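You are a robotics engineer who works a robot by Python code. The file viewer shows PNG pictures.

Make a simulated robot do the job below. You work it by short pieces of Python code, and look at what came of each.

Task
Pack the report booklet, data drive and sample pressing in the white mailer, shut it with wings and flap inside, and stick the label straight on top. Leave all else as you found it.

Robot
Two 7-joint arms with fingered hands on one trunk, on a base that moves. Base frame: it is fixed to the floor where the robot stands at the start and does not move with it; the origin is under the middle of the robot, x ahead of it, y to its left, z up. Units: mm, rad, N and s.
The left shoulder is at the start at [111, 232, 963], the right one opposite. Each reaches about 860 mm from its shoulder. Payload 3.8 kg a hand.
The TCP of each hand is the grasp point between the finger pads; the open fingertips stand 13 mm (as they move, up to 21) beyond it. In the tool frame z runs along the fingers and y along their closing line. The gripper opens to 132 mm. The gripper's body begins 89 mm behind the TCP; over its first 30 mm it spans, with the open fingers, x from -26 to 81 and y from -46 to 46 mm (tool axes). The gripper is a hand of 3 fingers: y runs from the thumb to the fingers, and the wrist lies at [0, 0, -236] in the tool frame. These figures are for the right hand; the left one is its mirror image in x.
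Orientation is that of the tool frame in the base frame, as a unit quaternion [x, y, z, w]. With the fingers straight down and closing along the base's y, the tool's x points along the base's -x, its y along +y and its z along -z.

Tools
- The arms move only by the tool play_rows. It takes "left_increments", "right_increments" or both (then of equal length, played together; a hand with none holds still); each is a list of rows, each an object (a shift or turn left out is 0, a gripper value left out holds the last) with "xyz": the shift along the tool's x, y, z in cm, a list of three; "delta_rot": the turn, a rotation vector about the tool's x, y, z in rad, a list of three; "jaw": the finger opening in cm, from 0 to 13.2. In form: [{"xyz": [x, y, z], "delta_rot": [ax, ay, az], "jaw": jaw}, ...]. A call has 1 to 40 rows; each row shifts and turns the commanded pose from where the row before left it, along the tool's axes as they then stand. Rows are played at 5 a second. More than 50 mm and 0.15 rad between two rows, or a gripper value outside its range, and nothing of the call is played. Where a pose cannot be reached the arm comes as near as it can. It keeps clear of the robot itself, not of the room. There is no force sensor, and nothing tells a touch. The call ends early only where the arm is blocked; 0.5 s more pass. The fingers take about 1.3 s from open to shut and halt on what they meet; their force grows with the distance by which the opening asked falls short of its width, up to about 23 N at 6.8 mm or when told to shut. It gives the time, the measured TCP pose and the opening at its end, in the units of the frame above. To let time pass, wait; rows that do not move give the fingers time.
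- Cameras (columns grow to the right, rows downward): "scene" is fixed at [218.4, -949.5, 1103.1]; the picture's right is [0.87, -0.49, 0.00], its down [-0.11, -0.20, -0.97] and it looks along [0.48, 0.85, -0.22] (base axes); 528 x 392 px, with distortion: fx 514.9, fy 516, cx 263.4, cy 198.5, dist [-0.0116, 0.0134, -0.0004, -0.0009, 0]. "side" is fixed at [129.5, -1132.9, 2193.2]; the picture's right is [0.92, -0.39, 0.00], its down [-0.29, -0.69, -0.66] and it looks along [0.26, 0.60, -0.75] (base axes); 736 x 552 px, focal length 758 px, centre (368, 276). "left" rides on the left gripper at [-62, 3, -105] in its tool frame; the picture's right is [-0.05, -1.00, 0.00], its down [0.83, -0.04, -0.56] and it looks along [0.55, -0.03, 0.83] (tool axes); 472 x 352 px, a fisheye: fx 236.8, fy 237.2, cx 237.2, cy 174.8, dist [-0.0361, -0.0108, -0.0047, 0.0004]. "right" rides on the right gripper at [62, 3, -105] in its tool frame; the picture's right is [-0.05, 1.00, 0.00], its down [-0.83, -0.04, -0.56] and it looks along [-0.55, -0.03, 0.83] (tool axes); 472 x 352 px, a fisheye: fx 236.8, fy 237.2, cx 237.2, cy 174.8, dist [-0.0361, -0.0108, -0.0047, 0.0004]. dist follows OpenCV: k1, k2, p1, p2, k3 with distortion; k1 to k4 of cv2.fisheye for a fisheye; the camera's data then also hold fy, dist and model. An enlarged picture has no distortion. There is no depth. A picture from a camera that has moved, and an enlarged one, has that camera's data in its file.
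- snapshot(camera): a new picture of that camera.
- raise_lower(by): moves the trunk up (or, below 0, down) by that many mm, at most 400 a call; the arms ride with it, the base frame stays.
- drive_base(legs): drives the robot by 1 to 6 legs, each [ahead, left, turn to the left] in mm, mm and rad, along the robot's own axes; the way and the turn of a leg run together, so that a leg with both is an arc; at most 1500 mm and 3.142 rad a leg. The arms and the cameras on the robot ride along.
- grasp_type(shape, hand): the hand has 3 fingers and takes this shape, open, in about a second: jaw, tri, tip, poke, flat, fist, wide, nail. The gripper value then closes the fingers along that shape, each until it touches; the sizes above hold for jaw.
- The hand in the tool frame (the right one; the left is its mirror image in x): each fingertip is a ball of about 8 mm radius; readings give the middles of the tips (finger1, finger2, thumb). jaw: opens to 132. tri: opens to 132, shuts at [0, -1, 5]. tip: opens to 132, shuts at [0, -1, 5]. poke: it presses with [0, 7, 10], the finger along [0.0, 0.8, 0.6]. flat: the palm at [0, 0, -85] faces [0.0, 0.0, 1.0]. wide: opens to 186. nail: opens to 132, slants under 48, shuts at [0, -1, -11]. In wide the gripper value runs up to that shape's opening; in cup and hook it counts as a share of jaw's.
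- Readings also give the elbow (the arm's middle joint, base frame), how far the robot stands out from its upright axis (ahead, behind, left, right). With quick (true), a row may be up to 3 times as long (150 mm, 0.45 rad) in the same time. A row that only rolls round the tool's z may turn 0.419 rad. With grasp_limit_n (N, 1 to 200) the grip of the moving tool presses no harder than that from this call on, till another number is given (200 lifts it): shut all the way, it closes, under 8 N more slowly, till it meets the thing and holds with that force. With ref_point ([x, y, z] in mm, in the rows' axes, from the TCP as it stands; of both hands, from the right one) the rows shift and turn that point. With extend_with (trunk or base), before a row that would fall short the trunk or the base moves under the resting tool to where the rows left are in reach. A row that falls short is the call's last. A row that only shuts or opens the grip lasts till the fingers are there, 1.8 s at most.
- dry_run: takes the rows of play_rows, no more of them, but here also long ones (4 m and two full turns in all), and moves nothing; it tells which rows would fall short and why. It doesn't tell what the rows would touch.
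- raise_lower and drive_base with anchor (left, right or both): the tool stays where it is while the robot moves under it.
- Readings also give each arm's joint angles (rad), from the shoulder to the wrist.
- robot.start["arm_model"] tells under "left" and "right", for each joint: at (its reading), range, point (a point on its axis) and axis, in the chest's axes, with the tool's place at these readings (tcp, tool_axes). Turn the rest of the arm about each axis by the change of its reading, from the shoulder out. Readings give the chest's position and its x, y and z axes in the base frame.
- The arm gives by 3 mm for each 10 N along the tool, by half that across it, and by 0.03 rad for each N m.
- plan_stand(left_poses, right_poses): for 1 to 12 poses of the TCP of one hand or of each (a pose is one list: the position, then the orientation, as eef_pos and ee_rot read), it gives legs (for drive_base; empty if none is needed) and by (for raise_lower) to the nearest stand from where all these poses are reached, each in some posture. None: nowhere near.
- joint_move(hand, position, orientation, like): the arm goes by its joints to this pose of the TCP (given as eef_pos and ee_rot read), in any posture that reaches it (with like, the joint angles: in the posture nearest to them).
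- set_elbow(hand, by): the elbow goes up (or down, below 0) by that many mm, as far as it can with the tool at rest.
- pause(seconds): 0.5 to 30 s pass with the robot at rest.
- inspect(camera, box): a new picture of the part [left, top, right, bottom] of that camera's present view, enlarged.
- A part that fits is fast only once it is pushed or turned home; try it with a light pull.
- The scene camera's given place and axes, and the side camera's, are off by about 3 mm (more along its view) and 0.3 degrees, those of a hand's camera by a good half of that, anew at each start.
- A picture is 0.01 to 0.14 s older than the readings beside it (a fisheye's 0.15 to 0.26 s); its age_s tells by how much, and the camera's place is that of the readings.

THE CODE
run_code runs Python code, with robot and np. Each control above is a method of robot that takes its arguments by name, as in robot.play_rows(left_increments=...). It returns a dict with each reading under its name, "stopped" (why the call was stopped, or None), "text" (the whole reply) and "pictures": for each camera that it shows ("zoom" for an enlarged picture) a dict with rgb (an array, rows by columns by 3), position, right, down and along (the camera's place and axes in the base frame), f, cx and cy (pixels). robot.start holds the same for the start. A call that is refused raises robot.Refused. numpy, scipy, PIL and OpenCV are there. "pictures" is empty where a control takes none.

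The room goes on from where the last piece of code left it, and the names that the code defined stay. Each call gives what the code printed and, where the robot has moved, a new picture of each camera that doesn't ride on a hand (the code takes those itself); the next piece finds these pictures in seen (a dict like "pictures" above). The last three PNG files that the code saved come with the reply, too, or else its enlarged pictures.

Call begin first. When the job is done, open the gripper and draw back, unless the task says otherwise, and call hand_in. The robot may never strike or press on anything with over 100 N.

Request:
begin()

```text
The code runs in /workdir/runs/start0.
time_s: 0.0
left_eef_pos: [532.5, 141.8, 968.5]
left_ee_rot: [0.0, 1.0, 0.0, 0.0]
left_finger_gap: 131.9
left_shape: jaw
left_fingertips: [[-12.2, 73.6, 4.4], [12.1, 74.3, 5.2], [0.0, -76.0, 4.1]]
left_joint angles: [2.393, 1.045, -1.073, 1.501, -1.274, 2.011, -0.473]
left_elbow: [387.3, 364.6, 1068.4]
right_eef_pos: [327.5, -178.1, 1020.5]
right_ee_rot: [0.0, 1.0, -0.001, 0.0]
right_finger_gap: 131.9
right_shape: jaw
right_fingertips: [[12.5, 74.2, 5.2], [-12.2, 74.1, 4.8], [0.5, -74.7, 4.1]]
right_joint angles: [2.566, 1.342, -0.901, 2.08, 2.407, -2.011, 0.028]
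right_elbow: [311.4, -438.7, 1107.3]
trunk travel left (down, up): [-250.0, 232.0]
robot x, y, heading: [-2.8, 4.2, 0.003]
stands out: [620.0, 298.0, 439.0, 512.0]
chest position: [63.8, -0.2, 955.5]
chest axes: [[0.8159, 0.0, -0.5782], [0.0, 1.0, 0.0], [0.5782, 0.0, 0.8159]]
at 0 s; pictures: scene, side
```

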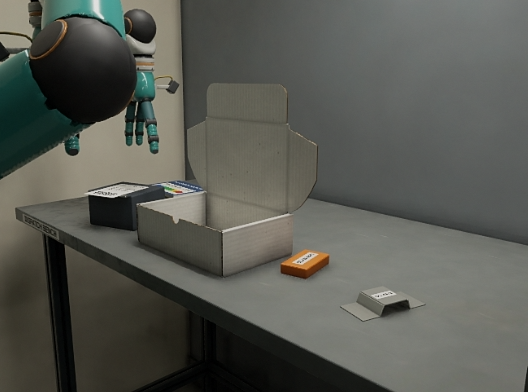

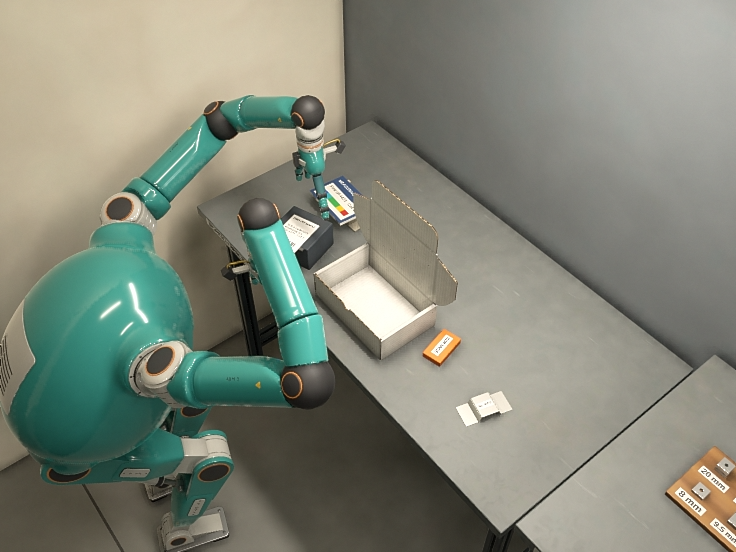

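```python
import numpy as np, cv2
from PIL import Image
print(robot.start.keys())
print(robot.start['arm_model'])
def save(p,name):
    Image.fromarray(p['rgb']).save(name)
r=robot.inspect(camera='side',box=[260,150,480,370]); save(r['pictures']['zoom'],'a.png')
print(r['text'])
print({k:v for k,v in r['pictures']['zoom'].items() if k!='rgb'}, r['pictures']['zoom']['rgb'].shape)
r=robot.snapshot(camera='left'); save(r['pictures']['left'],'b.png')
print({k:v for k,v in r['pictures']['left'].items() if k!='rgb'})
r=robot.snapshot(camera='right'); save(r['pictures']['right'],'c.png')
```

```text
dict_keys(['stopped', 'text', 'time_s', 'left_eef_pos', 'left_ee_rot', 'left_finger_gap', 'left_shape', 'left_fingertips', 'left_joint angles', 'left_elbow', 'right_eef_pos', 'right_ee_rot', 'right_finger_gap', 'right_shape', 'right_fingertips', 'right_joint angles', 'right_elbow', 'trunk travel left (down, up)', 'robot x, y, heading', 'stands out', 'chest position', 'chest axes', 'pictures', 'arm_model'])
{'left': {'at': [2.39337, 1.04528, -1.07338, 1.50046, -1.27357, 2.00992, -0.47333], 'range': [[-1.15192, 2.96706], [-0.40143, 2.56563], [-2.56563, 2.56563], [0.03491, 2.51327], [-2.86234, 2.86234], [-2.00713, 2.00713], [-3.00197, 3.00197]], 'point': [[20.0, 173.9, 0.0], [33.9, 232.5, 33.8], [82.2, 279.7, 102.9], [196.7, 365.1, 280.2], [220.0, 304.6, 355.9], [238.3, 141.6, 474.4], [270.1, 141.6, 429.5]], 'axis': [[0.0, -0.9553, -0.2955], [-0.7329, -0.201, 0.6499], [-0.4999, -0.4888, -0.715], [0.8643, -0.2284, -0.4482], [-0.0907, 0.8056, -0.5855], [0.7262, 0.4558, 0.5146], [-0.5782, 0.0001, 0.8159]], 'slides': [False, False, False, False, False, False, False], 'tcp': [375.0, 141.5, 281.5], 'tool_axes': [[-0.8159, 0.0, -0.5782], [0.0001, 1.0, -0.0001], [0.5782, -0.0001, -0.8159]]},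 'right': {'at': [2.56528, 1.34286, -0.90042, 2.08043, 2.40716, -2.0101, 0.02845], 'range': [[-1.15192, 2.96706], [-0.40143, 2.56563], [-2.56563, 2.56563], [0.03491, 2.51327], [-2.86234, 2.86234], [-2.00713, 2.00713], [-3.00197, 3.00197]], 'point': [[20.0, -173.9, 0.0], [31.1, -231.8, 35.8], [57.7, -299.6, 99.5], [115.1, -438.6, 270.4], [94.6, -361.2, 329.9], [40.7, -178.1, 397.1], [72.5, -178.1, 352.2]], 'axis': [[0.0, -0.9553, 0.2955], [0.8384, -0.1611, -0.5207], [0.2746, -0.7004, 0.6588], [-0.9495, -0.3058, 0.0706], [-0.2667, 0.9047, 0.3324], [0.8156, 0.0281, 0.5779], [0.5781, 0.0001, -0.816]], 'slides': [False, False, False, False, False, False, False], 'tcp': [177.3, -178.1, 204.3], 'tool_axes': [[-0.816, 0.0003, -0.5781], [0.0002, 1.0, 0.0003], [0.5781, 0.0001, -0.816]]}}
2.51 times; it has an f, cx and cy of its own
{'position': array([  129.5, -1132.9,  2193.2]), 'right': array([ 0.9202, -0.3915,  0.    ]), 'down': array([-0.295 , -0.6933, -0.6575]), 'along': array([ 0.2574,  0.605 , -0.7534]), 'f': 1902.7, 'cx': 363.0, 'cy': 316.1, 'age_s': 0.088} (552, 736, 3)
{'position': array([ 593.5,  144.5, 1072.5]), 'right': array([ 0.0518, -0.9987,  0.0013]), 'down': array([-0.8308, -0.0424,  0.555 ]), 'along': array([-0.5541, -0.0298, -0.8319]), 'f': 236.8, 'cx': 237.2, 'cy': 174.8, 'fy': 237.2, 'dist': array([-0.0361, -0.0108, -0.0047,  0.0004]), 'model': 'fisheye', 'age_s': 0.211}
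at 0 s; pictures: a.png, b.png, c.png
```

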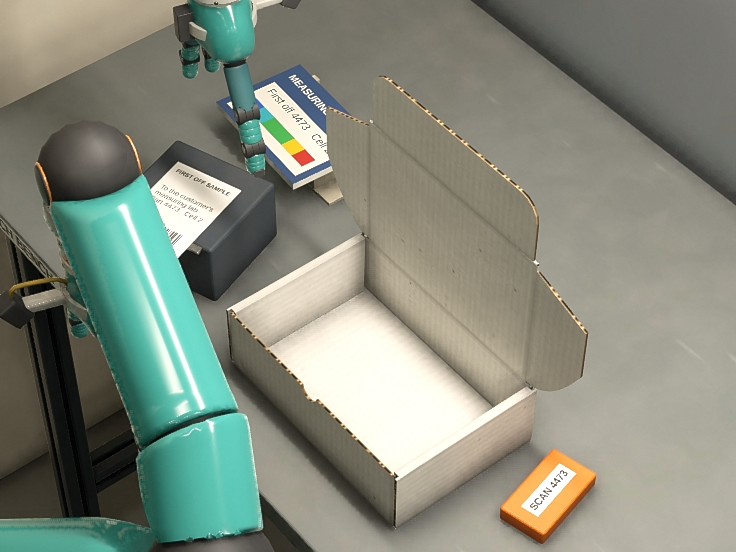

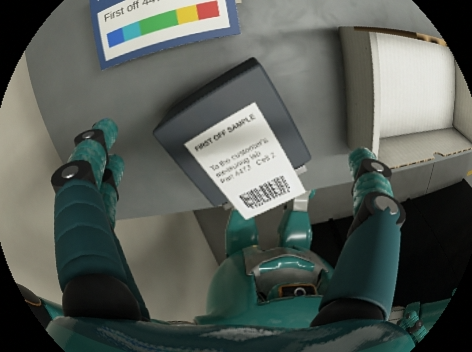

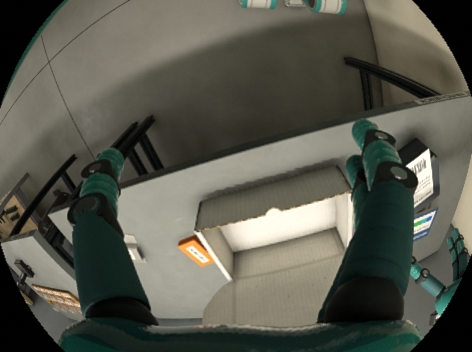

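```python
Z={}
def zoom(cam,box,name):
    r=robot.inspect(camera=cam,box=box); p=r['pictures']['zoom']; save(p,name+'.png'); Z[name]=p; return p
zoom('scene',[70,150,230,270],'s1')
zoom('scene',[120,70,340,290],'s2')
zoom('scene',[270,230,440,340],'s3')
for k in Z: print(k,{a:v for a,v in Z[k].items() if a!='rgb'}, Z[k]['rgb'].shape)
print({k:v for k,v in robot.start['pictures']['scene'].items() if k!='rgb'})
```

```text
s1 {'position': array([ 218.4, -949.5, 1103.1]), 'right': array([ 0.8728, -0.488 ,  0.    ]), 'down': array([-0.1093, -0.1955, -0.9746]), 'along': array([ 0.4756,  0.8507, -0.2239]), 'f': 1687.6, 'cx': 635.8, 'cy': 158.4, 'age_s': 0.096} (393, 528, 3)
s2 {'position': array([ 218.4, -949.5, 1103.1]), 'right': array([ 0.8728, -0.488 ,  0.    ]), 'down': array([-0.1093, -0.1955, -0.9746]), 'along': array([ 0.4756,  0.8507, -0.2239]), 'f': 920.4, 'cx': 323.5, 'cy': 229.3, 'age_s': 0.096} (393, 528, 3)
s3 {'position': array([ 218.4, -949.5, 1103.1]), 'right': array([ 0.8728, -0.488 ,  0.    ]), 'down': array([-0.1093, -0.1955, -0.9746]), 'along': array([ 0.4756,  0.8507, -0.2239]), 'f': 1593.9, 'cx': -20.5, 'cy': -71.5, 'age_s': 0.096} (393, 528, 3)
{'position': array([ 218.4, -949.5, 1103.1]), 'right': array([ 0.8728, -0.488 ,  0.    ]), 'down': array([-0.1093, -0.1955, -0.9746]), 'along': array([ 0.4756,  0.8507, -0.2239]), 'f': 514.9, 'cx': 263.4, 'cy': 198.5, 'fy': 516.0, 'dist': array([-0.0116,  0.0134, -0.0004, -0.0009,  0.    ]), 'model': 'radial', 'age_s': 0.096}
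at 0 s; pictures: s1.png, s2.png, s3.png
```

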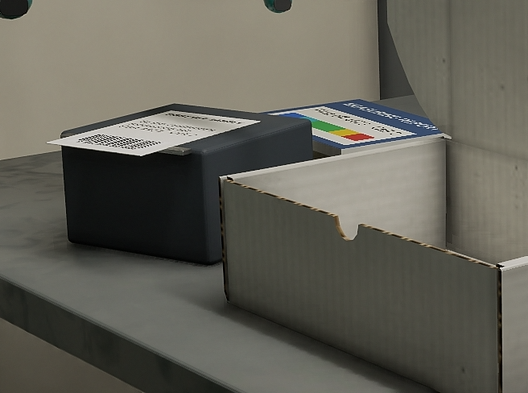

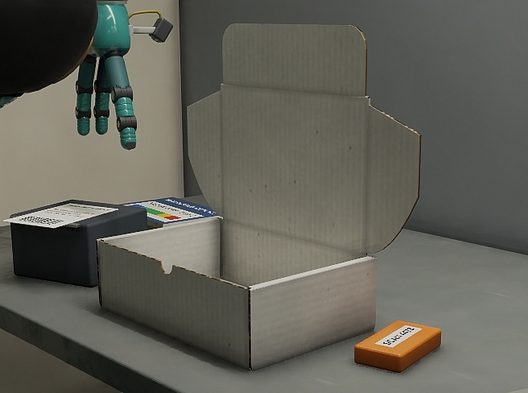

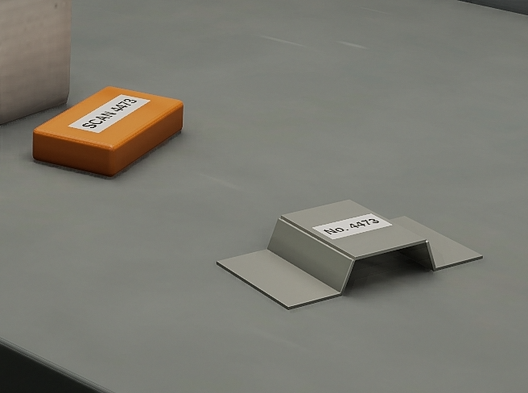

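```python
from scipy.spatial.transform import Rotation as Rot
np.set_printoptions(precision=3,suppress=True,linewidth=150)
def ray(p,u,v):
    f=p['f']; fy=p.get('fy',f); m=p.get('model')
    if m=='fisheye':
        K=np.array([[f,0,p['cx']],[0,fy,p['cy']],[0,0,1]])
        xd=(u-p['cx'])/f; yd=(v-p['cy'])/fy; td=np.hypot(xd,yd); t=td; k=p['dist']
        for i in range(20):
            t=td/(1+k[0]*t**2+k[1]*t**4+k[2]*t**6+k[3]*t**8)
        c=np.array([np.sin(t)*xd/max(td,1e-9),np.sin(t)*yd/max(td,1e-9),np.cos(t)])
    elif m=='radial':
        K=np.array([[f,0,p['cx']],[0,fy,p['cy']],[0,0,1]])
        x,y=cv2.undistortPoints(np.array([[[u,v]]],float),K,np.array(p['dist']))[0,0]; c=np.array([x,y,1])
    else:
        c=np.array([(u-p['cx'])/f,(v-p['cy'])/fy,1])
    d=c[0]*np.array(p['right'])+c[1]*np.array(p['down'])+c[2]*np.array(p['along'])
    return np.array(p['position'],float),d/np.linalg.norm(d)
def proj(p,X):
    X=np.array(X,float)-p['position']; c=np.array([X@p['right'],X@p['down'],X@p['along']])
    f=p['f']; fy=p.get('fy',f); m=p.get('model')
    if m=='fisheye':
        rr=np.hypot(c[0],c[1]); t=np.arctan2(rr,c[2]); k=p['dist']; td=t*(1+k[0]*t**2+k[1]*t**4+k[2]*t**6+k[3]*t**8)
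        x,y=td*c[0]/max(rr,1e-9),td*c[1]/max(rr,1e-9)
    else:
        x,y=c[0]/c[2],c[1]/c[2]
        if m=='radial':
            k=p['dist']; r2=x*x+y*y; s=1+k[0]*r2+k[1]*r2*r2
            x,y=x*s+2*k[2]*x*y+k[3]*(r2+2*x*x),y*s+k[2]*(r2+2*y*y)+2*k[3]*x*y
    return np.array([f*x+p['cx'],fy*y+p['cy']])
def tri(*obs):
    A=np.zeros((3,3));b=np.zeros(3);R=[]
    for p,u,v in obs:
        o,d=ray(p,u,v);M=np.eye(3)-np.outer(d,d);A+=M;b+=M@o;R.append((o,M))
    X=np.linalg.solve(A,b)
    return X,np.array([np.linalg.norm(M@(X-o)) for o,M in R])
def onz(p,u,v,z):
    o,d=ray(p,u,v); return o+d*(z-o[2])/d[2]
zoom('side',[290,165,470,300],'d1')
zoom('side',[305,255,475,375],'d2')
zoom('side',[410,320,530,440],'d3')
```

```text
at 0 s; pictures: d1.png, d2.png, d3.png
```

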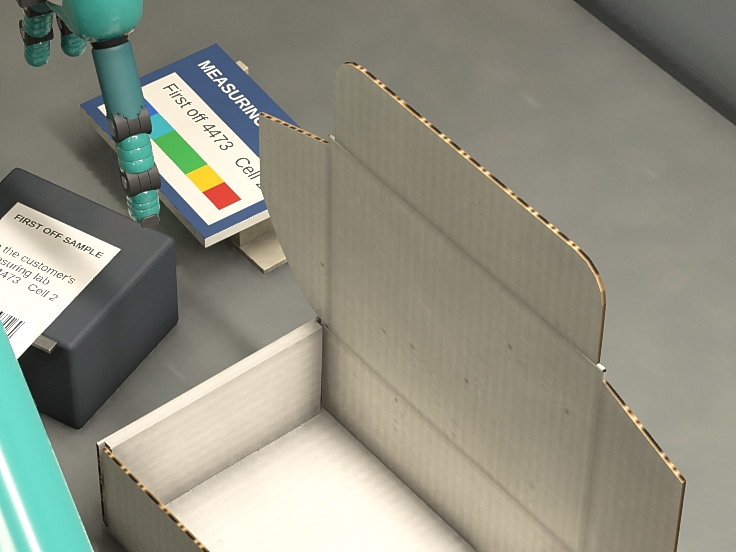

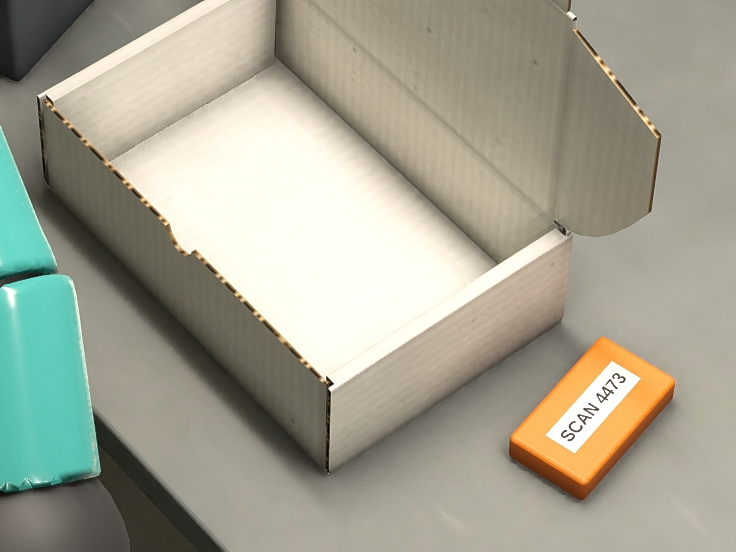

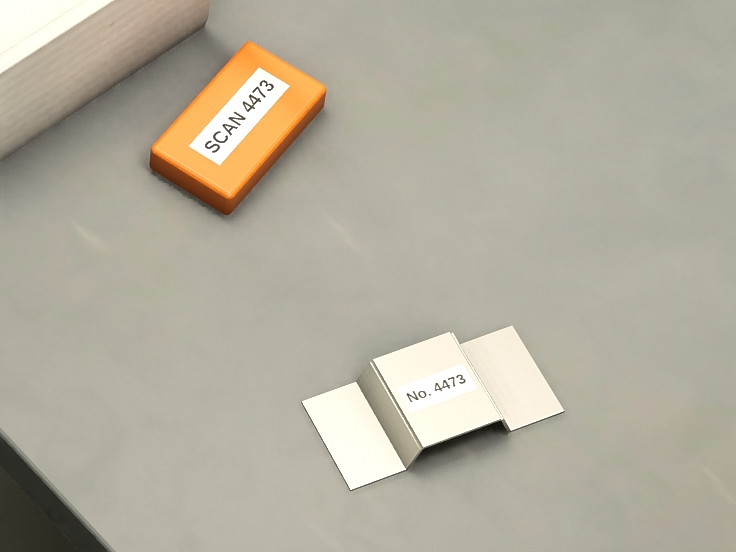

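```python
def T(n,*o):
    X,e=tri(*o); print(n,X.round(1),e.round(1)); return X
s1,s2,s3,d1,d2,d3=[Z[k] for k in ['s1','s2','s3','d1','d2','d3']]
T('FR bottom',(s2,251,370),(d2,329,473))
T('FR top',(s2,250,288),(d2,330,388))
T('FL top',(s2,97,240),(d2,39,96))
T('FL bot',(s2,100,306),(d2,46,183))
T('BR top',(s2,375,257),(d2,572,235))
T('BR bot',(s2,375,328),(d2,561,321))
T('BL top in',(s2,221,218),(d1,320,320))
T('lid R corner',(s2,369,97),(d1,603,368))
T('lid L corner',(s2,221,85),(d1,332,138))
T('wingR tip',(s2,421,134),(d1,684,481))
T('wingR tip2',(s2,418,196),(d2,651,211))
T('wingL tip',(s2,187,106),(d1,260,114))
T('notch',(s2,167,274),(d2,184,252))
print('pressing')
T('p1',(s3,217,263),(d3,302,401))
T('p2',(s3,288,307),(d3,351,489))
T('p3',(s3,482,256),(d3,564,411))
T('p4',(s3,404,216),(d3,513,326))
T('t1',(s3,280,216),(d3,372,360))
T('t2',(s3,354,259),(d3,423,447))
T('t3',(s3,427,240),(d3,502,418))
T('t4',(s3,351,200),(d3,451,332))
print('drive')
T('a',(s3,33,131),(d3,151,150))
T('b',(s3,111,151),(d3,229,199))
T('c',(s3,183,102),(d3,326,89))
T('d',(s3,110,86),(d3,249,42))
T('bb',(s3,111,177),(d3,228,214))
print('book')
T('b1',(s1,342,149),(d1,205,239))
T('b2',(s1,412,95),(d1,217,43))
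print('label')
L0=robot.snapshot(camera='left')['pictures']['left']
T('l far R',(s1,260,121),(d1,121,251),(L0,256,102))
T('l far L',(s1,178,111),(d1,18,202),(L0,184,143))
T('l near R',(s1,140,156),(L0,305,191))
T('l near L',(s1,47,142),(L0,245,219))
```

```text
FR bottom [ 533.6 -256.   802.1] [0.3 0.3]
FR top [ 533.1 -257.2  877.4] [0.2 0.2]
FL top [467.4 -20.1 877.4] [0. 0.]
FL bot [466.8 -20.7 805.7] [0.3 0.3]
BR top [ 686.9 -215.4  875.6] [0.4 0.4]
BR bot [ 686.9 -215.5  802.8] [0.4 0.4]
BL top in [621.9  18.9 877.1] [1.6 1.6]
lid R corner [ 684.1 -202.6 1029.9] [1.2 1.2]
lid L corner [ 623.3    8.9 1030.3] [0.2 0.2]
wingR tip [ 701.  -265.  1000.5] [1.2 1.2]
wingR tip2 [ 701.3 -264.2  943. ] [0. 0.]
wingL tip [ 605.5   69.7 1002.9] [0.3 0.3]
notch [ 501.2 -139.9  865.4] [0.8 0.8]
pressing
p1 [ 632.5 -425.6  798.6] [0.1 0.1]
p2 [ 631.6 -475.3  798.9] [0. 0.]
p3 [ 741.2 -477.7  798.6] [0.3 0.3]
p4 [ 741.8 -428.4  799.2] [0.1 0.1]
t1 [ 666.5 -426.9  814.4] [0.1 0.1]
t2 [ 666.6 -475.6  812.9] [0.1 0.1]
t3 [ 706.9 -477.   813.5] [0.5 0.5]
t4 [ 707.5 -427.9  814.2] [0.3 0.3]
drive
a [ 623.4 -281.9  816.3] [0.1 0.1]
b [ 646.  -320.8  814.1] [0.2 0.2]
c [ 718.  -282.8  816.4] [0.2 0.2]
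d [ 696.2 -243.4  817.5] [0.5 0.5]
bb [ 647.  -319.8  799.6] [0.2 0.2]
book
b1 [592.7 132.9 850.7] [0.4 0.4]
b2 [683.3 284.9 854.6] [20.5 20.5]
label
l far R [535.6 124.1 874.9] [2.9 2.9 2.2]
l far L [494.6 187.8 874.8] [3.  3.8 1.7]
l near R [443.2  63.1 875.6] [1.6 1.6]
l near L [400.4 125.6 876.7] [1.5 1.5]
at 0 s; pictures: none, as the robot has not moved
```

```python
sp=robot.start['pictures']['side']; sc=robot.start['pictures']['scene']
for uv in [(198,205),(373,122),(502,533),(693,369)]: print(onz(sp,*uv,798).round(0))
ST=dict(robot.start)
def upd(r):
    for k,v in r.items():
        if k not in('pictures',): ST[k]=v
    if r.get('stopped'): print('STOPPED',r['stopped'])
    return r
def pose(h):
    return np.array(ST[h+'_eef_pos'],float), Rot.from_quat(ST[h+'_ee_rot'])
def show():
    for h in('left','right'):
        p,R=pose(h); M=R.as_matrix()
        print(h,p.round(1),'y',M[:,1].round(2),'z',M[:,2].round(2),'gap',ST[h+'_finger_gap'],'q',np.round(ST[h+'_joint angles'],2),'elb',ST[h+'_elbow'])
    print('t',ST['time_s'],'base',ST['robot x, y, heading'],'trunk',ST['trunk travel left (down, up)'])
def Rzy(z,y):
    z=np.array(z,float);z/=np.linalg.norm(z);y=np.array(y,float);y=y-z*(y@z);y/=np.linalg.norm(y)
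    return Rot.from_matrix(np.column_stack([np.cross(y,z),y,z]))
def interp(p0,R0,p1,R1,n):
    rv=(R0.inv()*R1).as_rotvec()
    return [(p0+(p1-p0)*k/n,R0*Rot.from_rotvec(rv*k/n)) for k in range(1,n+1)]
def nsteps(p0,R0,p1,R1,step,astep):
    return max(1,int(np.ceil(max(np.linalg.norm(p1-p0)/step,(R0.inv()*R1).magnitude()/astep))))
def torows(p,R,path):
    rows=[]
    for w in path:
        q,S=w[0],w[1]
        row={'xyz':(R.inv().apply(q-p)/10).tolist(),'delta_rot':(R.inv()*S).as_rotvec().tolist()}
        if len(w)>2 and w[2] is not None: row['jaw']=w[2]/10
        rows.append(row);p,R=q,S
    return rows
r=upd(robot.raise_lower(by=150)); print(r['text']); show()
```

```text
[288. 395. 798.]
[857. 540. 798.]
[ 587. -703.  798.]
[1159. -544.  798.]
time_s: 3.0
left_eef_pos: [532.2, 142.1, 1117.2]
left_ee_rot: [0.0, 1.0, 0.0, 0.0]
left_finger_gap: 131.9
left_shape: jaw
left_fingertips: [[-12.2, 73.6, 4.4], [12.1, 74.3, 5.2], [0.0, -76.0, 4.1]]
left_joint angles: [2.183, 0.944, -1.058, 1.353, -1.332, 2.007, -0.581]
left_elbow: [361.9, 347.6, 1219.2]
right_eef_pos: [326.6, -177.7, 1169.2]
right_ee_rot: [0.0, 1.0, 0.0, 0.0]
right_finger_gap: 131.9
right_shape: jaw
right_fingertips: [[12.5, 74.2, 5.2], [-12.2, 74.1, 4.8], [0.5, -74.7, 4.1]]
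right_joint angles: [2.318, 1.299, -0.908, 2.004, 2.33, -2.007, -0.079]
right_elbow: [283.8, -437.1, 1261.7]
trunk travel left (down, up): [-400.0, 82.0]
robot x, y, heading: [-2.8, 4.2, 0.003]
stands out: [620.0, 280.0, 423.0, 508.0]
chest position: [33.5, 0.3, 1102.2]
chest axes: [[0.9148, 0.0, -0.4039], [0.0, 1.0, 0.0], [0.4039, 0.0, 0.9148]]
left [ 532.2  142.1 1117.2] y [0. 1. 0.] z [ 0.  0. -1.] gap 131.9 q [ 2.18  0.94 -1.06  1.35 -1.33  2.01 -0.58] elb [361.9, 347.6, 1219.2]
right [ 326.6 -177.7 1169.2] y [0. 1. 0.] z [ 0.  0. -1.] gap 131.9 q [ 2.32  1.3  -0.91  2.    2.33 -2.01 -0.08] elb [283.8, -437.1, 1261.7]
t 3.0 base [-2.8, 4.2, 0.003] trunk [-400.0, 82.0]
at 3 s; pictures: scene, side
```

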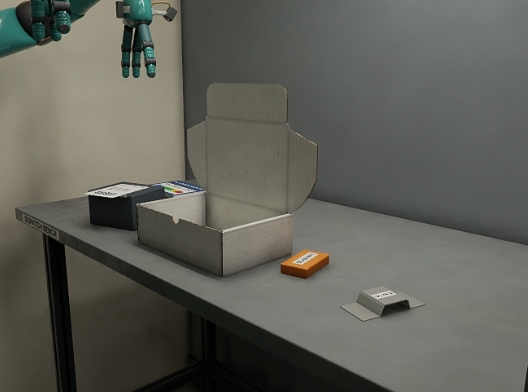

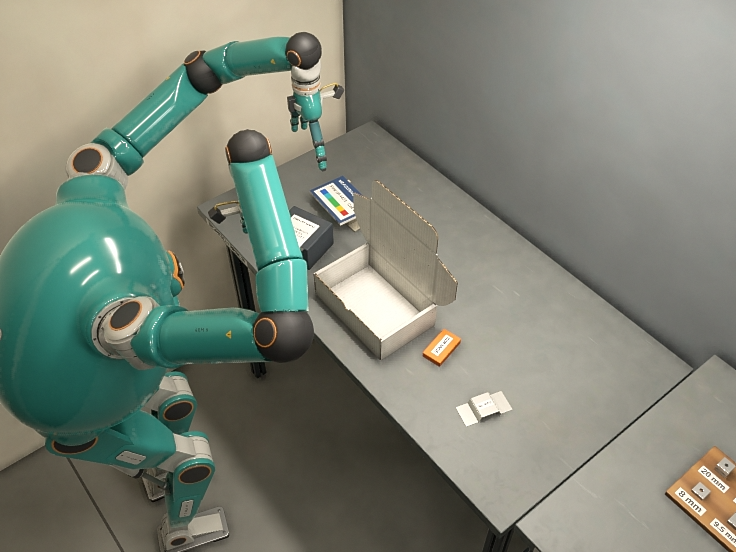

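```python
def play(paths,dry=False,**kw):
    # paths: dict hand->list of (p,R[,jaw])
    n=max(len(v) for v in paths.values()); out=None
    rows={}
    for h,v in paths.items():
        v=list(v)+[v[-1]]*(n-len(v)); rows[h]=torows(*pose(h),v)
    if dry:
        r=robot.dry_run(**{h+'_increments':rows[h] for h in rows}); print(r['text']); return r
    for i in range(0,n,40):
        out=upd(robot.play_rows(**{h+'_increments':rows[h][i:i+40] for h in rows},**kw))
        if out['stopped']: break
    for h,v in paths.items():
        p,R=pose(h); e=p-v[-1][0]; a=(R.inv()*v[-1][1]).magnitude()
        if np.linalg.norm(e)>2.5 or a>0.02: print('ERR',h,e.round(1),round(a,3))
    return out
def mkpath(h,wps,step=30,astep=0.12):
    p,R=pose(h); path=[]
    for w in wps:
        q=np.array(w[0],float) if w[0] is not None else p; S=w[1] if len(w)>1 and w[1] is not None else R
        j=w[2] if len(w)>2 else None
        path+=[(a,b,j) for a,b in interp(p,R,q,S,nsteps(p,R,q,S,step,astep))]; p,R=q,S
    return path
def go(h,*wps,step=30,astep=0.12,dry=False,**kw):
    if dry: step=1e4;astep=10
    return play({h:mkpath(h,wps,step,astep)},dry=dry,**kw)
def jaw(h,j,**kw):
    return upd(robot.play_rows(**{h+'_increments':[{'jaw':j/10}]},**kw))
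def snap(cam,name,scale=1):
    r=robot.snapshot(camera=cam); p=r['pictures'][cam]; Z[name]=p
    im=Image.fromarray(p['rgb'])
    if scale!=1: im=im.resize((im.width*scale,im.height*scale),Image.BICUBIC)
    im.save(name+'.png'); return p
snap('left','l1',2)
r=go('left',([640,190,1060],))
print(r['pictures'].keys()); show()
snap('left','l2',2)
```

```text
ERR left [ 0.5 -2.9  1. ] 0.003
dict_keys([])
left [ 640.5  187.1 1061. ] y [-0.  1. -0.] z [-0. -0. -1.] gap 131.9 q [ 2.24  0.81 -1.41  0.82 -1.34  1.82 -1.05] elb [377.9, 306.5, 1215.9]
right [ 326.5 -177.7 1169.5] y [ 0.  1. -0.] z [ 0. -0. -1.] gap 131.9 q [ 2.32  1.29 -0.89  2.    2.33 -2.02 -0.07] elb [287.4, -437.5, 1257.0]
t 4.5 base [-2.8, 4.2, 0.003] trunk [-400.0, 82.0]
at 4 s; pictures: scene, side, l1.png, l2.png
```

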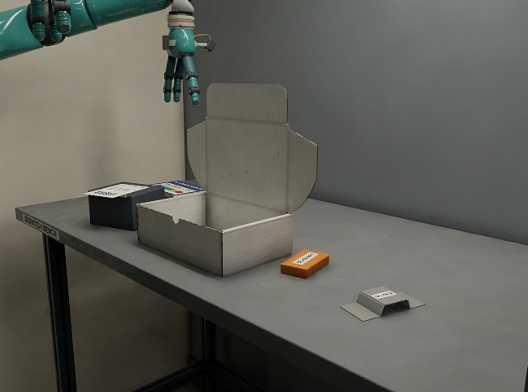

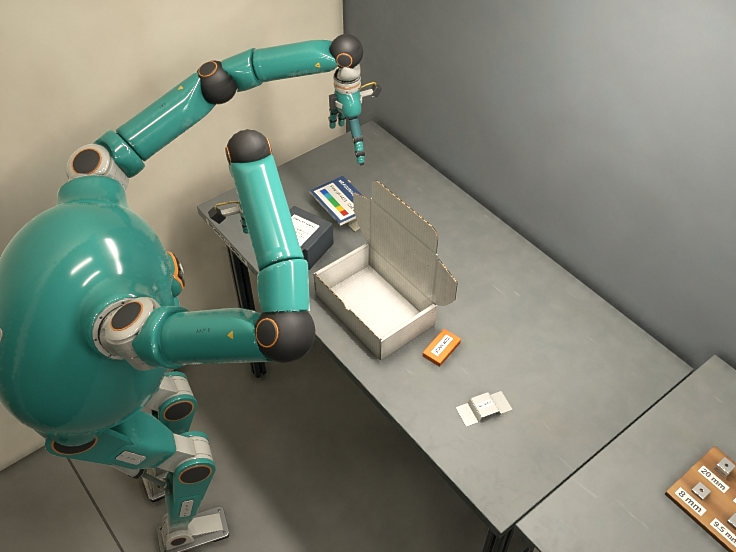

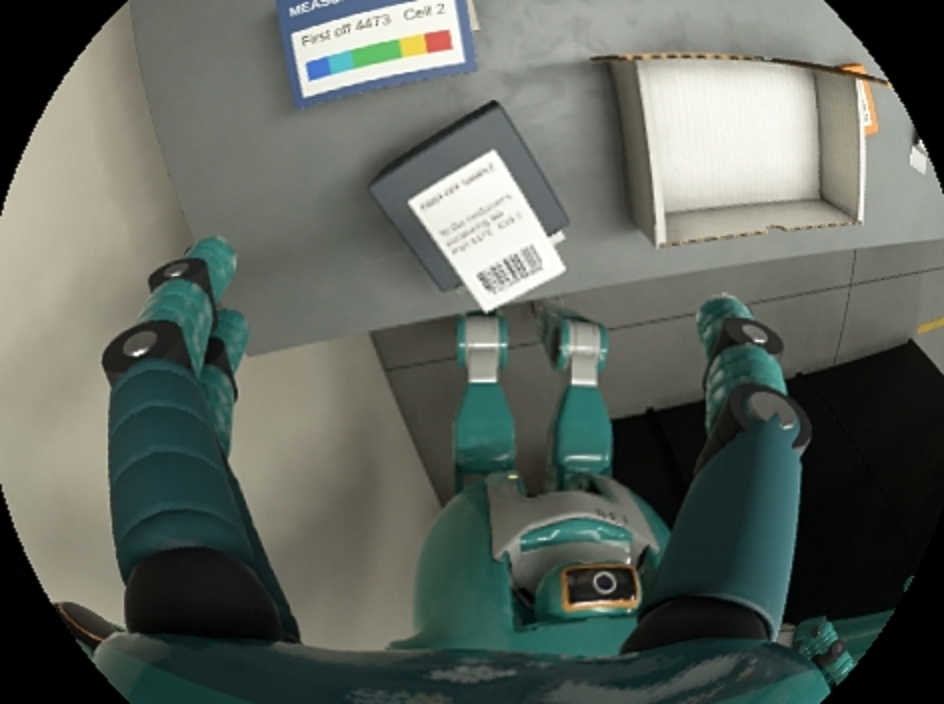

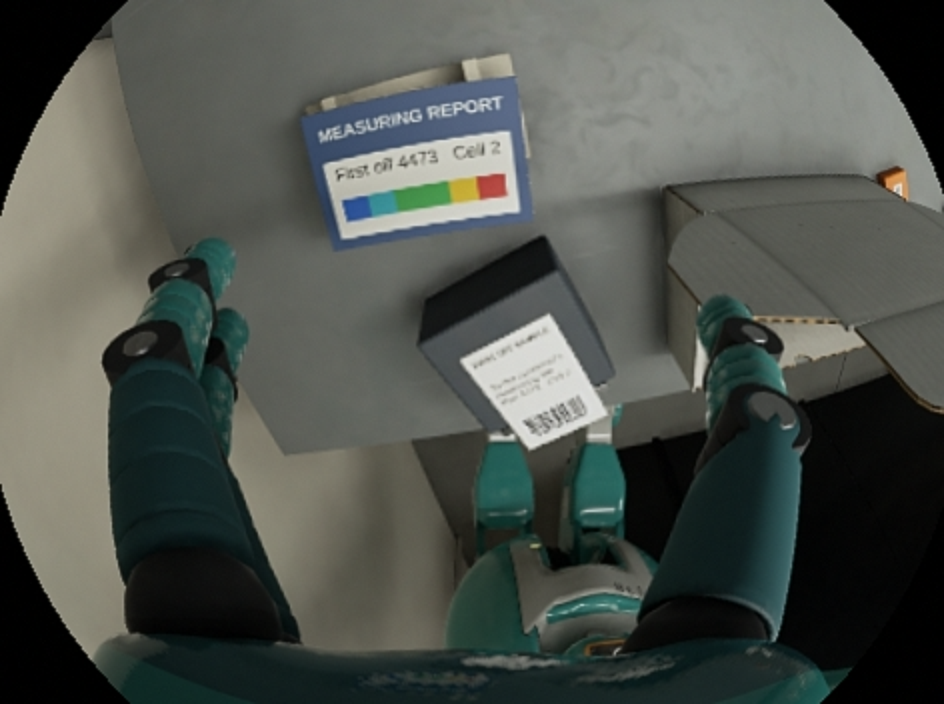

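```python
zoom('left',[135,15,285,135],'l3')
zoom('side',[295,165,385,240],'d4')
zoom('scene',[140,165,220,215],'s4')
```

```text
at 4 s; pictures: l3.png, d4.png, s4.png
```

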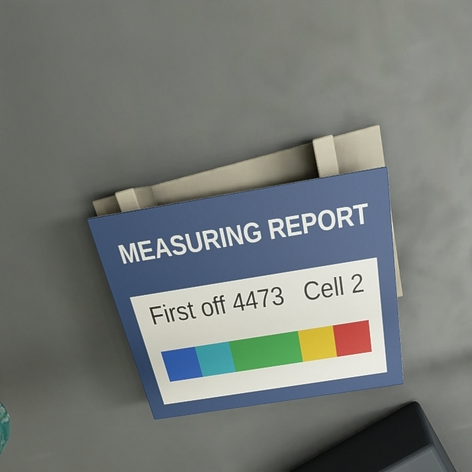

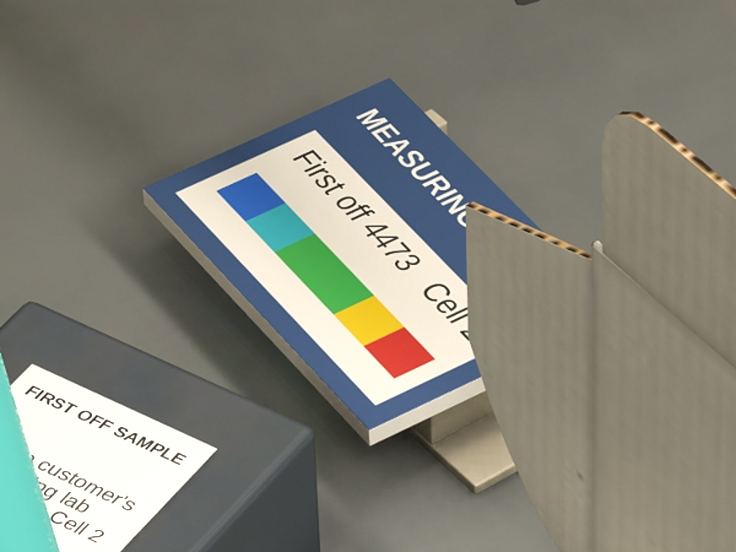

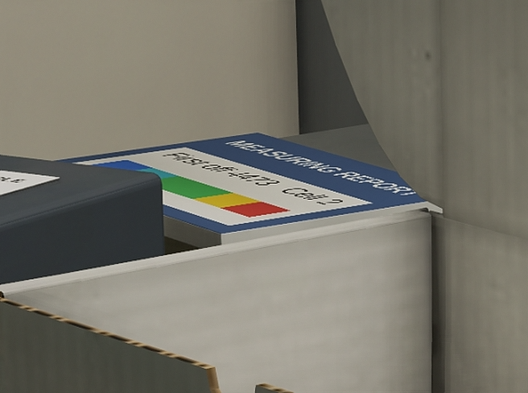

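```python
l3,d4,s4=Z['l3'],Z['d4'],Z['s4']
B1=T('near R',(l3,403,383),(d4,370,431),(s4,221,234))
B2=T('near L',(l3,154,418),(d4,144,189))
B3=T('far L',(l3,88,217),(d4,390,78),(s4,257,133))
B4=T('far R',(l3,386,167),(s4,427,201))
print(np.linalg.norm(B1-B2),np.linalg.norm(B2-B3),np.linalg.norm(B3-B4),np.linalg.norm(B4-B1))
print(np.degrees(np.arctan2(*(B3-B2)[1::-1])),np.degrees(np.arctan2(*(B4-B1)[1::-1])),np.degrees(np.arctan2(*(B2-B1)[1::-1])))
T('near R low',(d4,370,446),(s4,221,245))
T('rail L end',(l3,115,193),(d4,435,109))
T('base near R',(l3,403,296),(d4,475,490))
for uv in [(312,139),(332,135),(115,193),(134,188)]: print(onz(l3,*uv,843).round(1))
for uv in [(380,124),(93,201),(403,296)]: print(onz(l3,*uv,802).round(1))
print(onz(d4,433,443,802))
```

```text
near R [597.2 142.2 844.7] [3.3 3.5 3.8]
near L [568.4 291.4 836.1] [0.2 0.2]
far L [671.3 307.5 845.5] [4.2 4.2 3.7]
far R [693.8 167.7 845.5] [10.4 10.4]
152.2166066528108 104.58731203418166 141.553327072205 99.8403295108369
8.880764863682481 14.816665780690746 100.93502237879913
near R low [590.8 128.6 847.7] [0. 0.]
rail L end [684.6 299.6 826.8] [0.8 0.8]
base near R [636.6 142.9 794.5] [1.9 1.9]
[712.4 199.1 843. ]
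[714.4 189.9 843. ]
[686.1 294.  843. ]
[688.7 284.4 843. ]
[721.6 165.1 802. ]
[679.5 319.8 802. ]
[639.6 143.  802. ]
[627.472 164.194 802.   ]
at 4 s; pictures: none, as the robot has not moved
```

```python
print({k:v for k,v in l3.items() if k!='rgb'})
zoom('left',[195,110,325,240],'l4')
go('left',([560,60,1130],))
upd(robot.pause(seconds=0.5))
zoom('left',[60,0,280,170],'l5')
zoom('left',[210,10,400,160],'l6')
show()
```

```text
{'position': array([ 703.7,  190.8, 1165.5]), 'right': array([ 0.051, -0.999,  0.002]), 'down': array([-0.829, -0.041,  0.557]), 'along': array([-0.556, -0.03 , -0.83 ]), 'f': 564.8, 'cx': 330.0, 'cy': 541.6, 'age_s': 0.231}
ERR left [ 1.6  2.8 -0.5] 0.003
left [ 561.7   62.8 1129.6] y [ 0.  1. -0.] z [ 0. -0. -1.] gap 131.9 q [ 2.42  0.72 -1.41  1.03 -1.18  1.86 -0.68] elb [362.4, 265.9, 1269.6]
right [ 326.5 -177.6 1169.6] y [0. 1. 0.] z [ 0.  0. -1.] gap 131.9 q [ 2.31  1.3  -0.89  2.    2.33 -2.01 -0.07] elb [285.3, -436.8, 1259.1]
t 6.6 base [-2.8, 4.2, 0.003] trunk [-400.0, 82.0]
at 7 s; pictures: scene, side, l4.png, l5.png, l6.png
```

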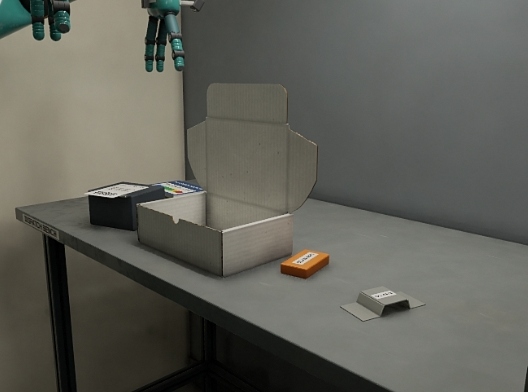

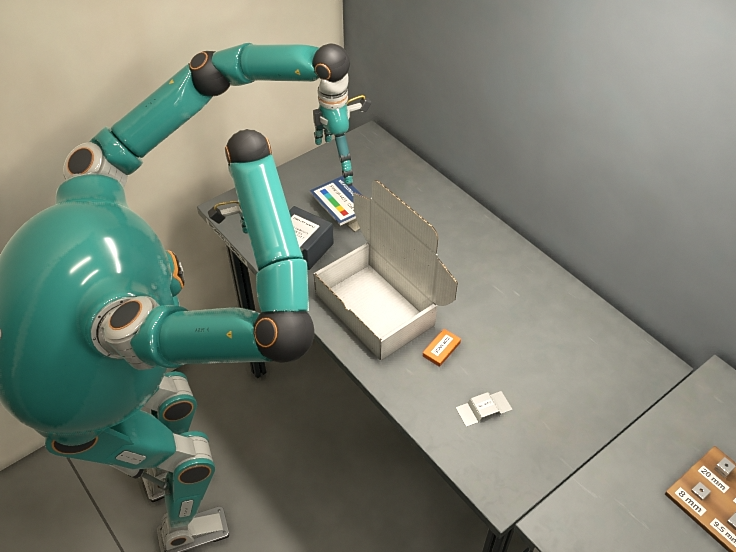

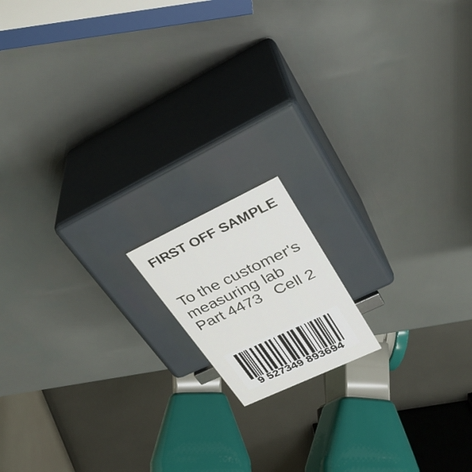

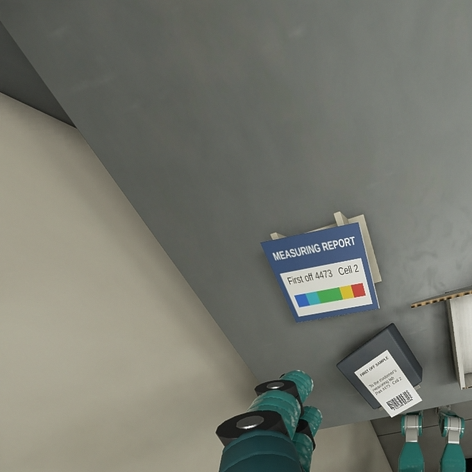

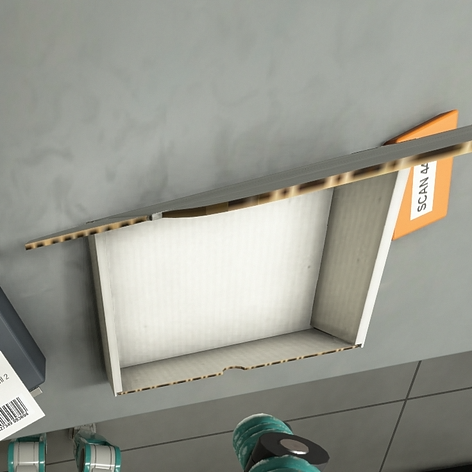

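```python
def zoom_at(cam,X,half,name):
    p=robot.snapshot(camera=cam)['pictures'][cam]; u,v=proj(p,X); H,W=p['rgb'].shape[:2]
    b=[max(0,u-half),max(0,v-half),min(W,u+half),min(H,v+half)]
    return zoom(cam,[int(x) for x in b],name)
zoom_at('left',[630,225,845],48,'l7')
zoom_at('left',[470,125,875],52,'l8')
zoom('side',[275,195,345,275],'d5')
```

```text
at 7 s; pictures: l7.png, l8.png, d5.png
```

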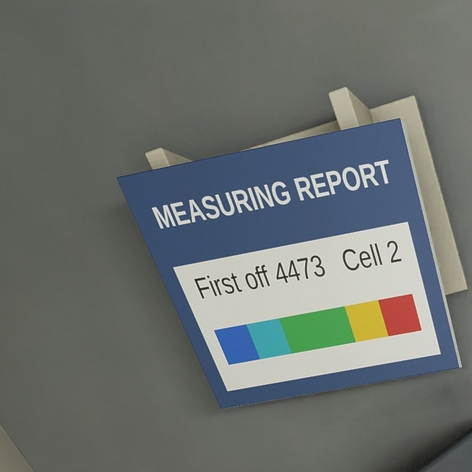

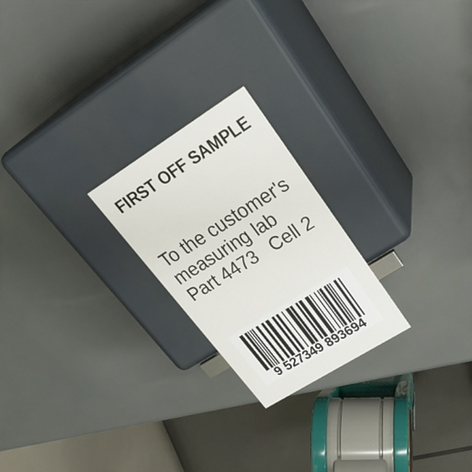

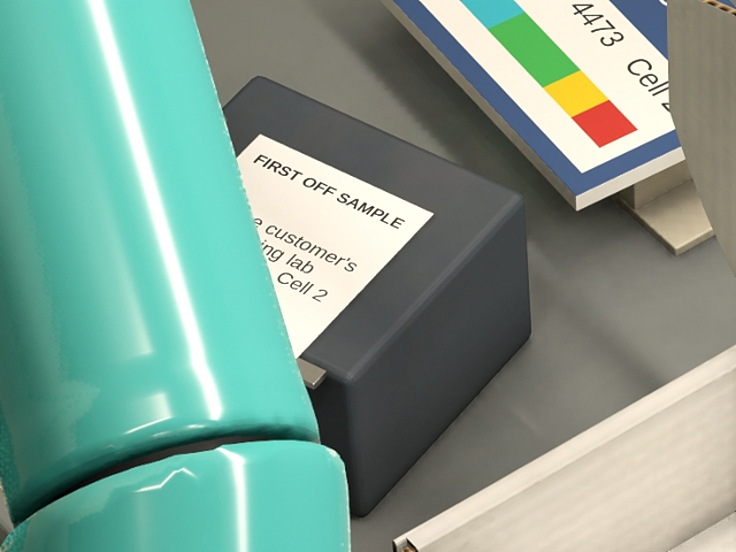

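```python
CMD={}
CMD['left']=(np.array([561.2,62.9,1129.0]),Rot.from_quat([0,1,0,0]))
CMD['right']=pose('right')
def play(paths,dry=False,**kw):
    n=max(len(v) for v in paths.values()); out=None
    rows={}
    for h,v in paths.items():
        v=list(v)+[v[-1]]*(n-len(v)); rows[h]=torows(*CMD[h],v)
    if dry:
        r=robot.dry_run(**{h+'_increments':rows[h] for h in rows}); print(r['text']); return r
    for i in range(0,n,40):
        out=upd(robot.play_rows(**{h+'_increments':rows[h][i:i+40] for h in rows},**kw))
        if out['stopped']: break
    for h,v in paths.items():
        p,R=pose(h); e=p-v[-1][0]; a=(R.inv()*v[-1][1]).magnitude()
        if np.linalg.norm(e)>2 or a>0.015: print('ERR',h,e.round(1),round(a,3))
        if out['stopped'] or np.linalg.norm(e)>12: CMD[h]=(p,R); print('cmd reset',out['text'][:300])
        else: CMD[h]=(v[-1][0],v[-1][1])
    return out
def mkpath(h,wps,step=30,astep=0.12):
    p,R=CMD[h]; path=[]
    for w in wps:
        q=np.array(w[0],float) if w[0] is not None else p; S=w[1] if len(w)>1 and w[1] is not None else R
        j=w[2] if len(w)>2 else None
        path+=[(a,b,j) for a,b in interp(p,R,q,S,nsteps(p,R,q,S,step,astep))]; p,R=q,S
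    return path
def sync():
    for h in('left','right'): CMD[h]=pose(h)
def rest(s=0.5): return upd(robot.pause(seconds=s))
go('right',([600,-400,1100],),([620,-400,980],)); rest(); show()
zoom_at('right',[686,-452,800],50,'r1')
zoom_at('right',[670,-282,815],45,'r2')
snap('right','r3',2)
```

```text
ERR right [ 0.4 -2.1  0.2] 0.002
left [ 561.8   62.7 1129.5] y [0. 1. 0.] z [ 0.  0. -1.] gap 131.9 q [ 2.42  0.72 -1.44  1.03 -1.16  1.84 -0.69] elb [363.3, 263.3, 1273.7]
right [ 620.3 -402.   980.5] y [0. 1. 0.] z [ 0.  0. -1.] gap 131.9 q [ 2.    1.22 -1.44  0.98  1.78 -1.66 -1.36] elb [322.7, -432.7, 1181.3]
t 11.2 base [-2.8, 4.2, 0.003] trunk [-400.0, 82.0]
at 11 s; pictures: scene, side, r1.png, r2.png, r3.png
```

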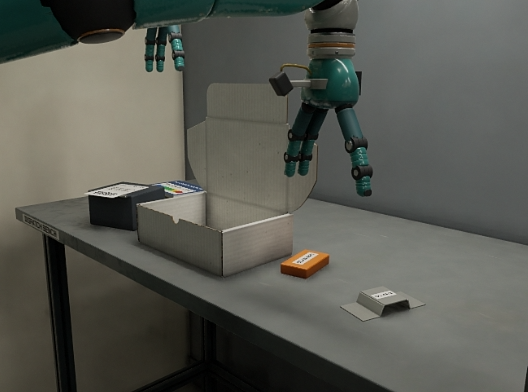

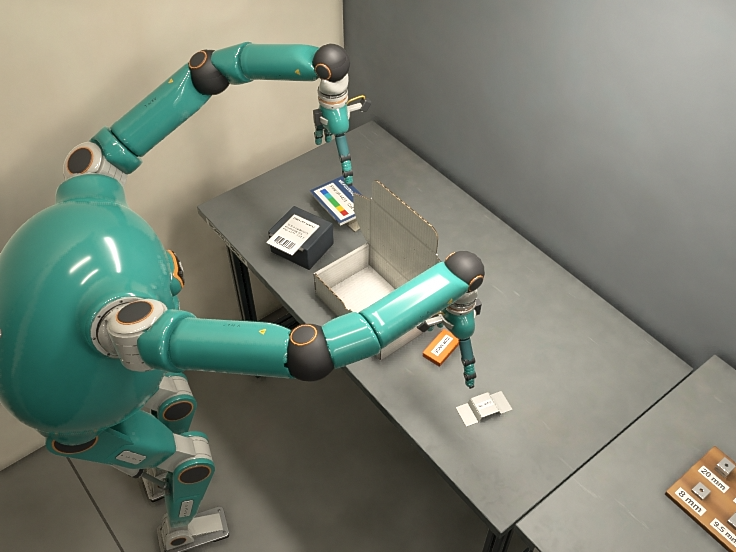

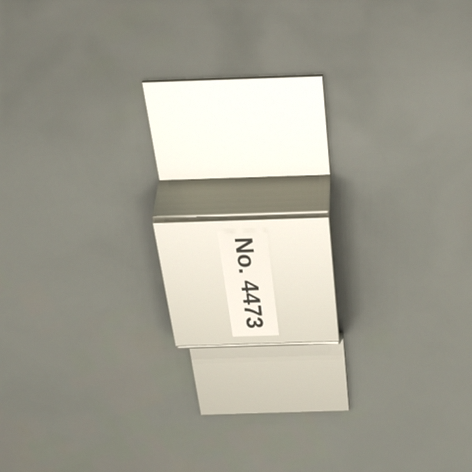

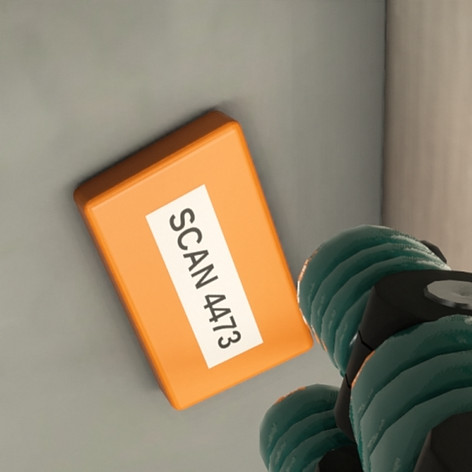

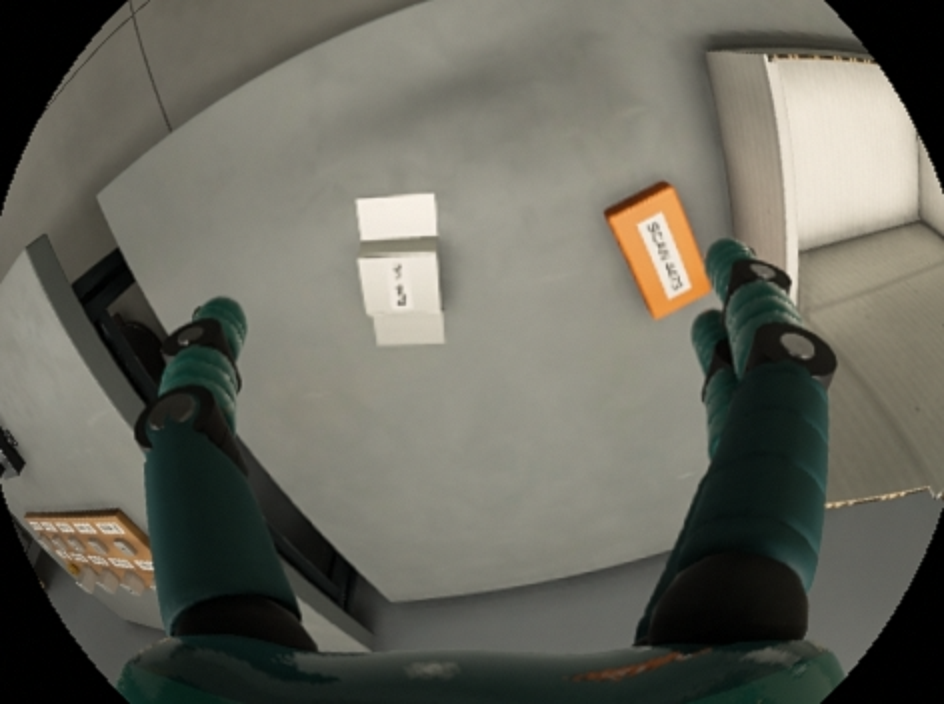

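```python
zoom('right',[335,10,455,130],'r4')
go('right',([500,-280,1030],)); rest(); show()
zoom_at('right',[686,-452,800],35,'r5')
zoom_at('right',[670,-282,815],35,'r6')
zoom_at('right',[530,-180,860],75,'r7')
```

```text
ERR right [-2.1  0.2  0.8] 0.004
left [ 561.6   62.6 1129.7] y [0. 1. 0.] z [ 0.  0. -1.] gap 131.9 q [ 2.45  0.72 -1.43  1.02 -1.16  1.86 -0.69] elb [362.1, 264.7, 1266.6]
right [ 498.1 -280.  1030.7] y [0. 1. 0.] z [ 0.  0. -1.] gap 131.9 q [ 2.18  1.43 -1.4   1.73  1.92 -1.71 -0.77] elb [273.0, -469.3, 1216.5]
t 13.4 base [-2.8, 4.2, 0.003] trunk [-395.0, 86.0]
at 13 s; pictures: scene, side, r5.png, r6.png, r7.png
```

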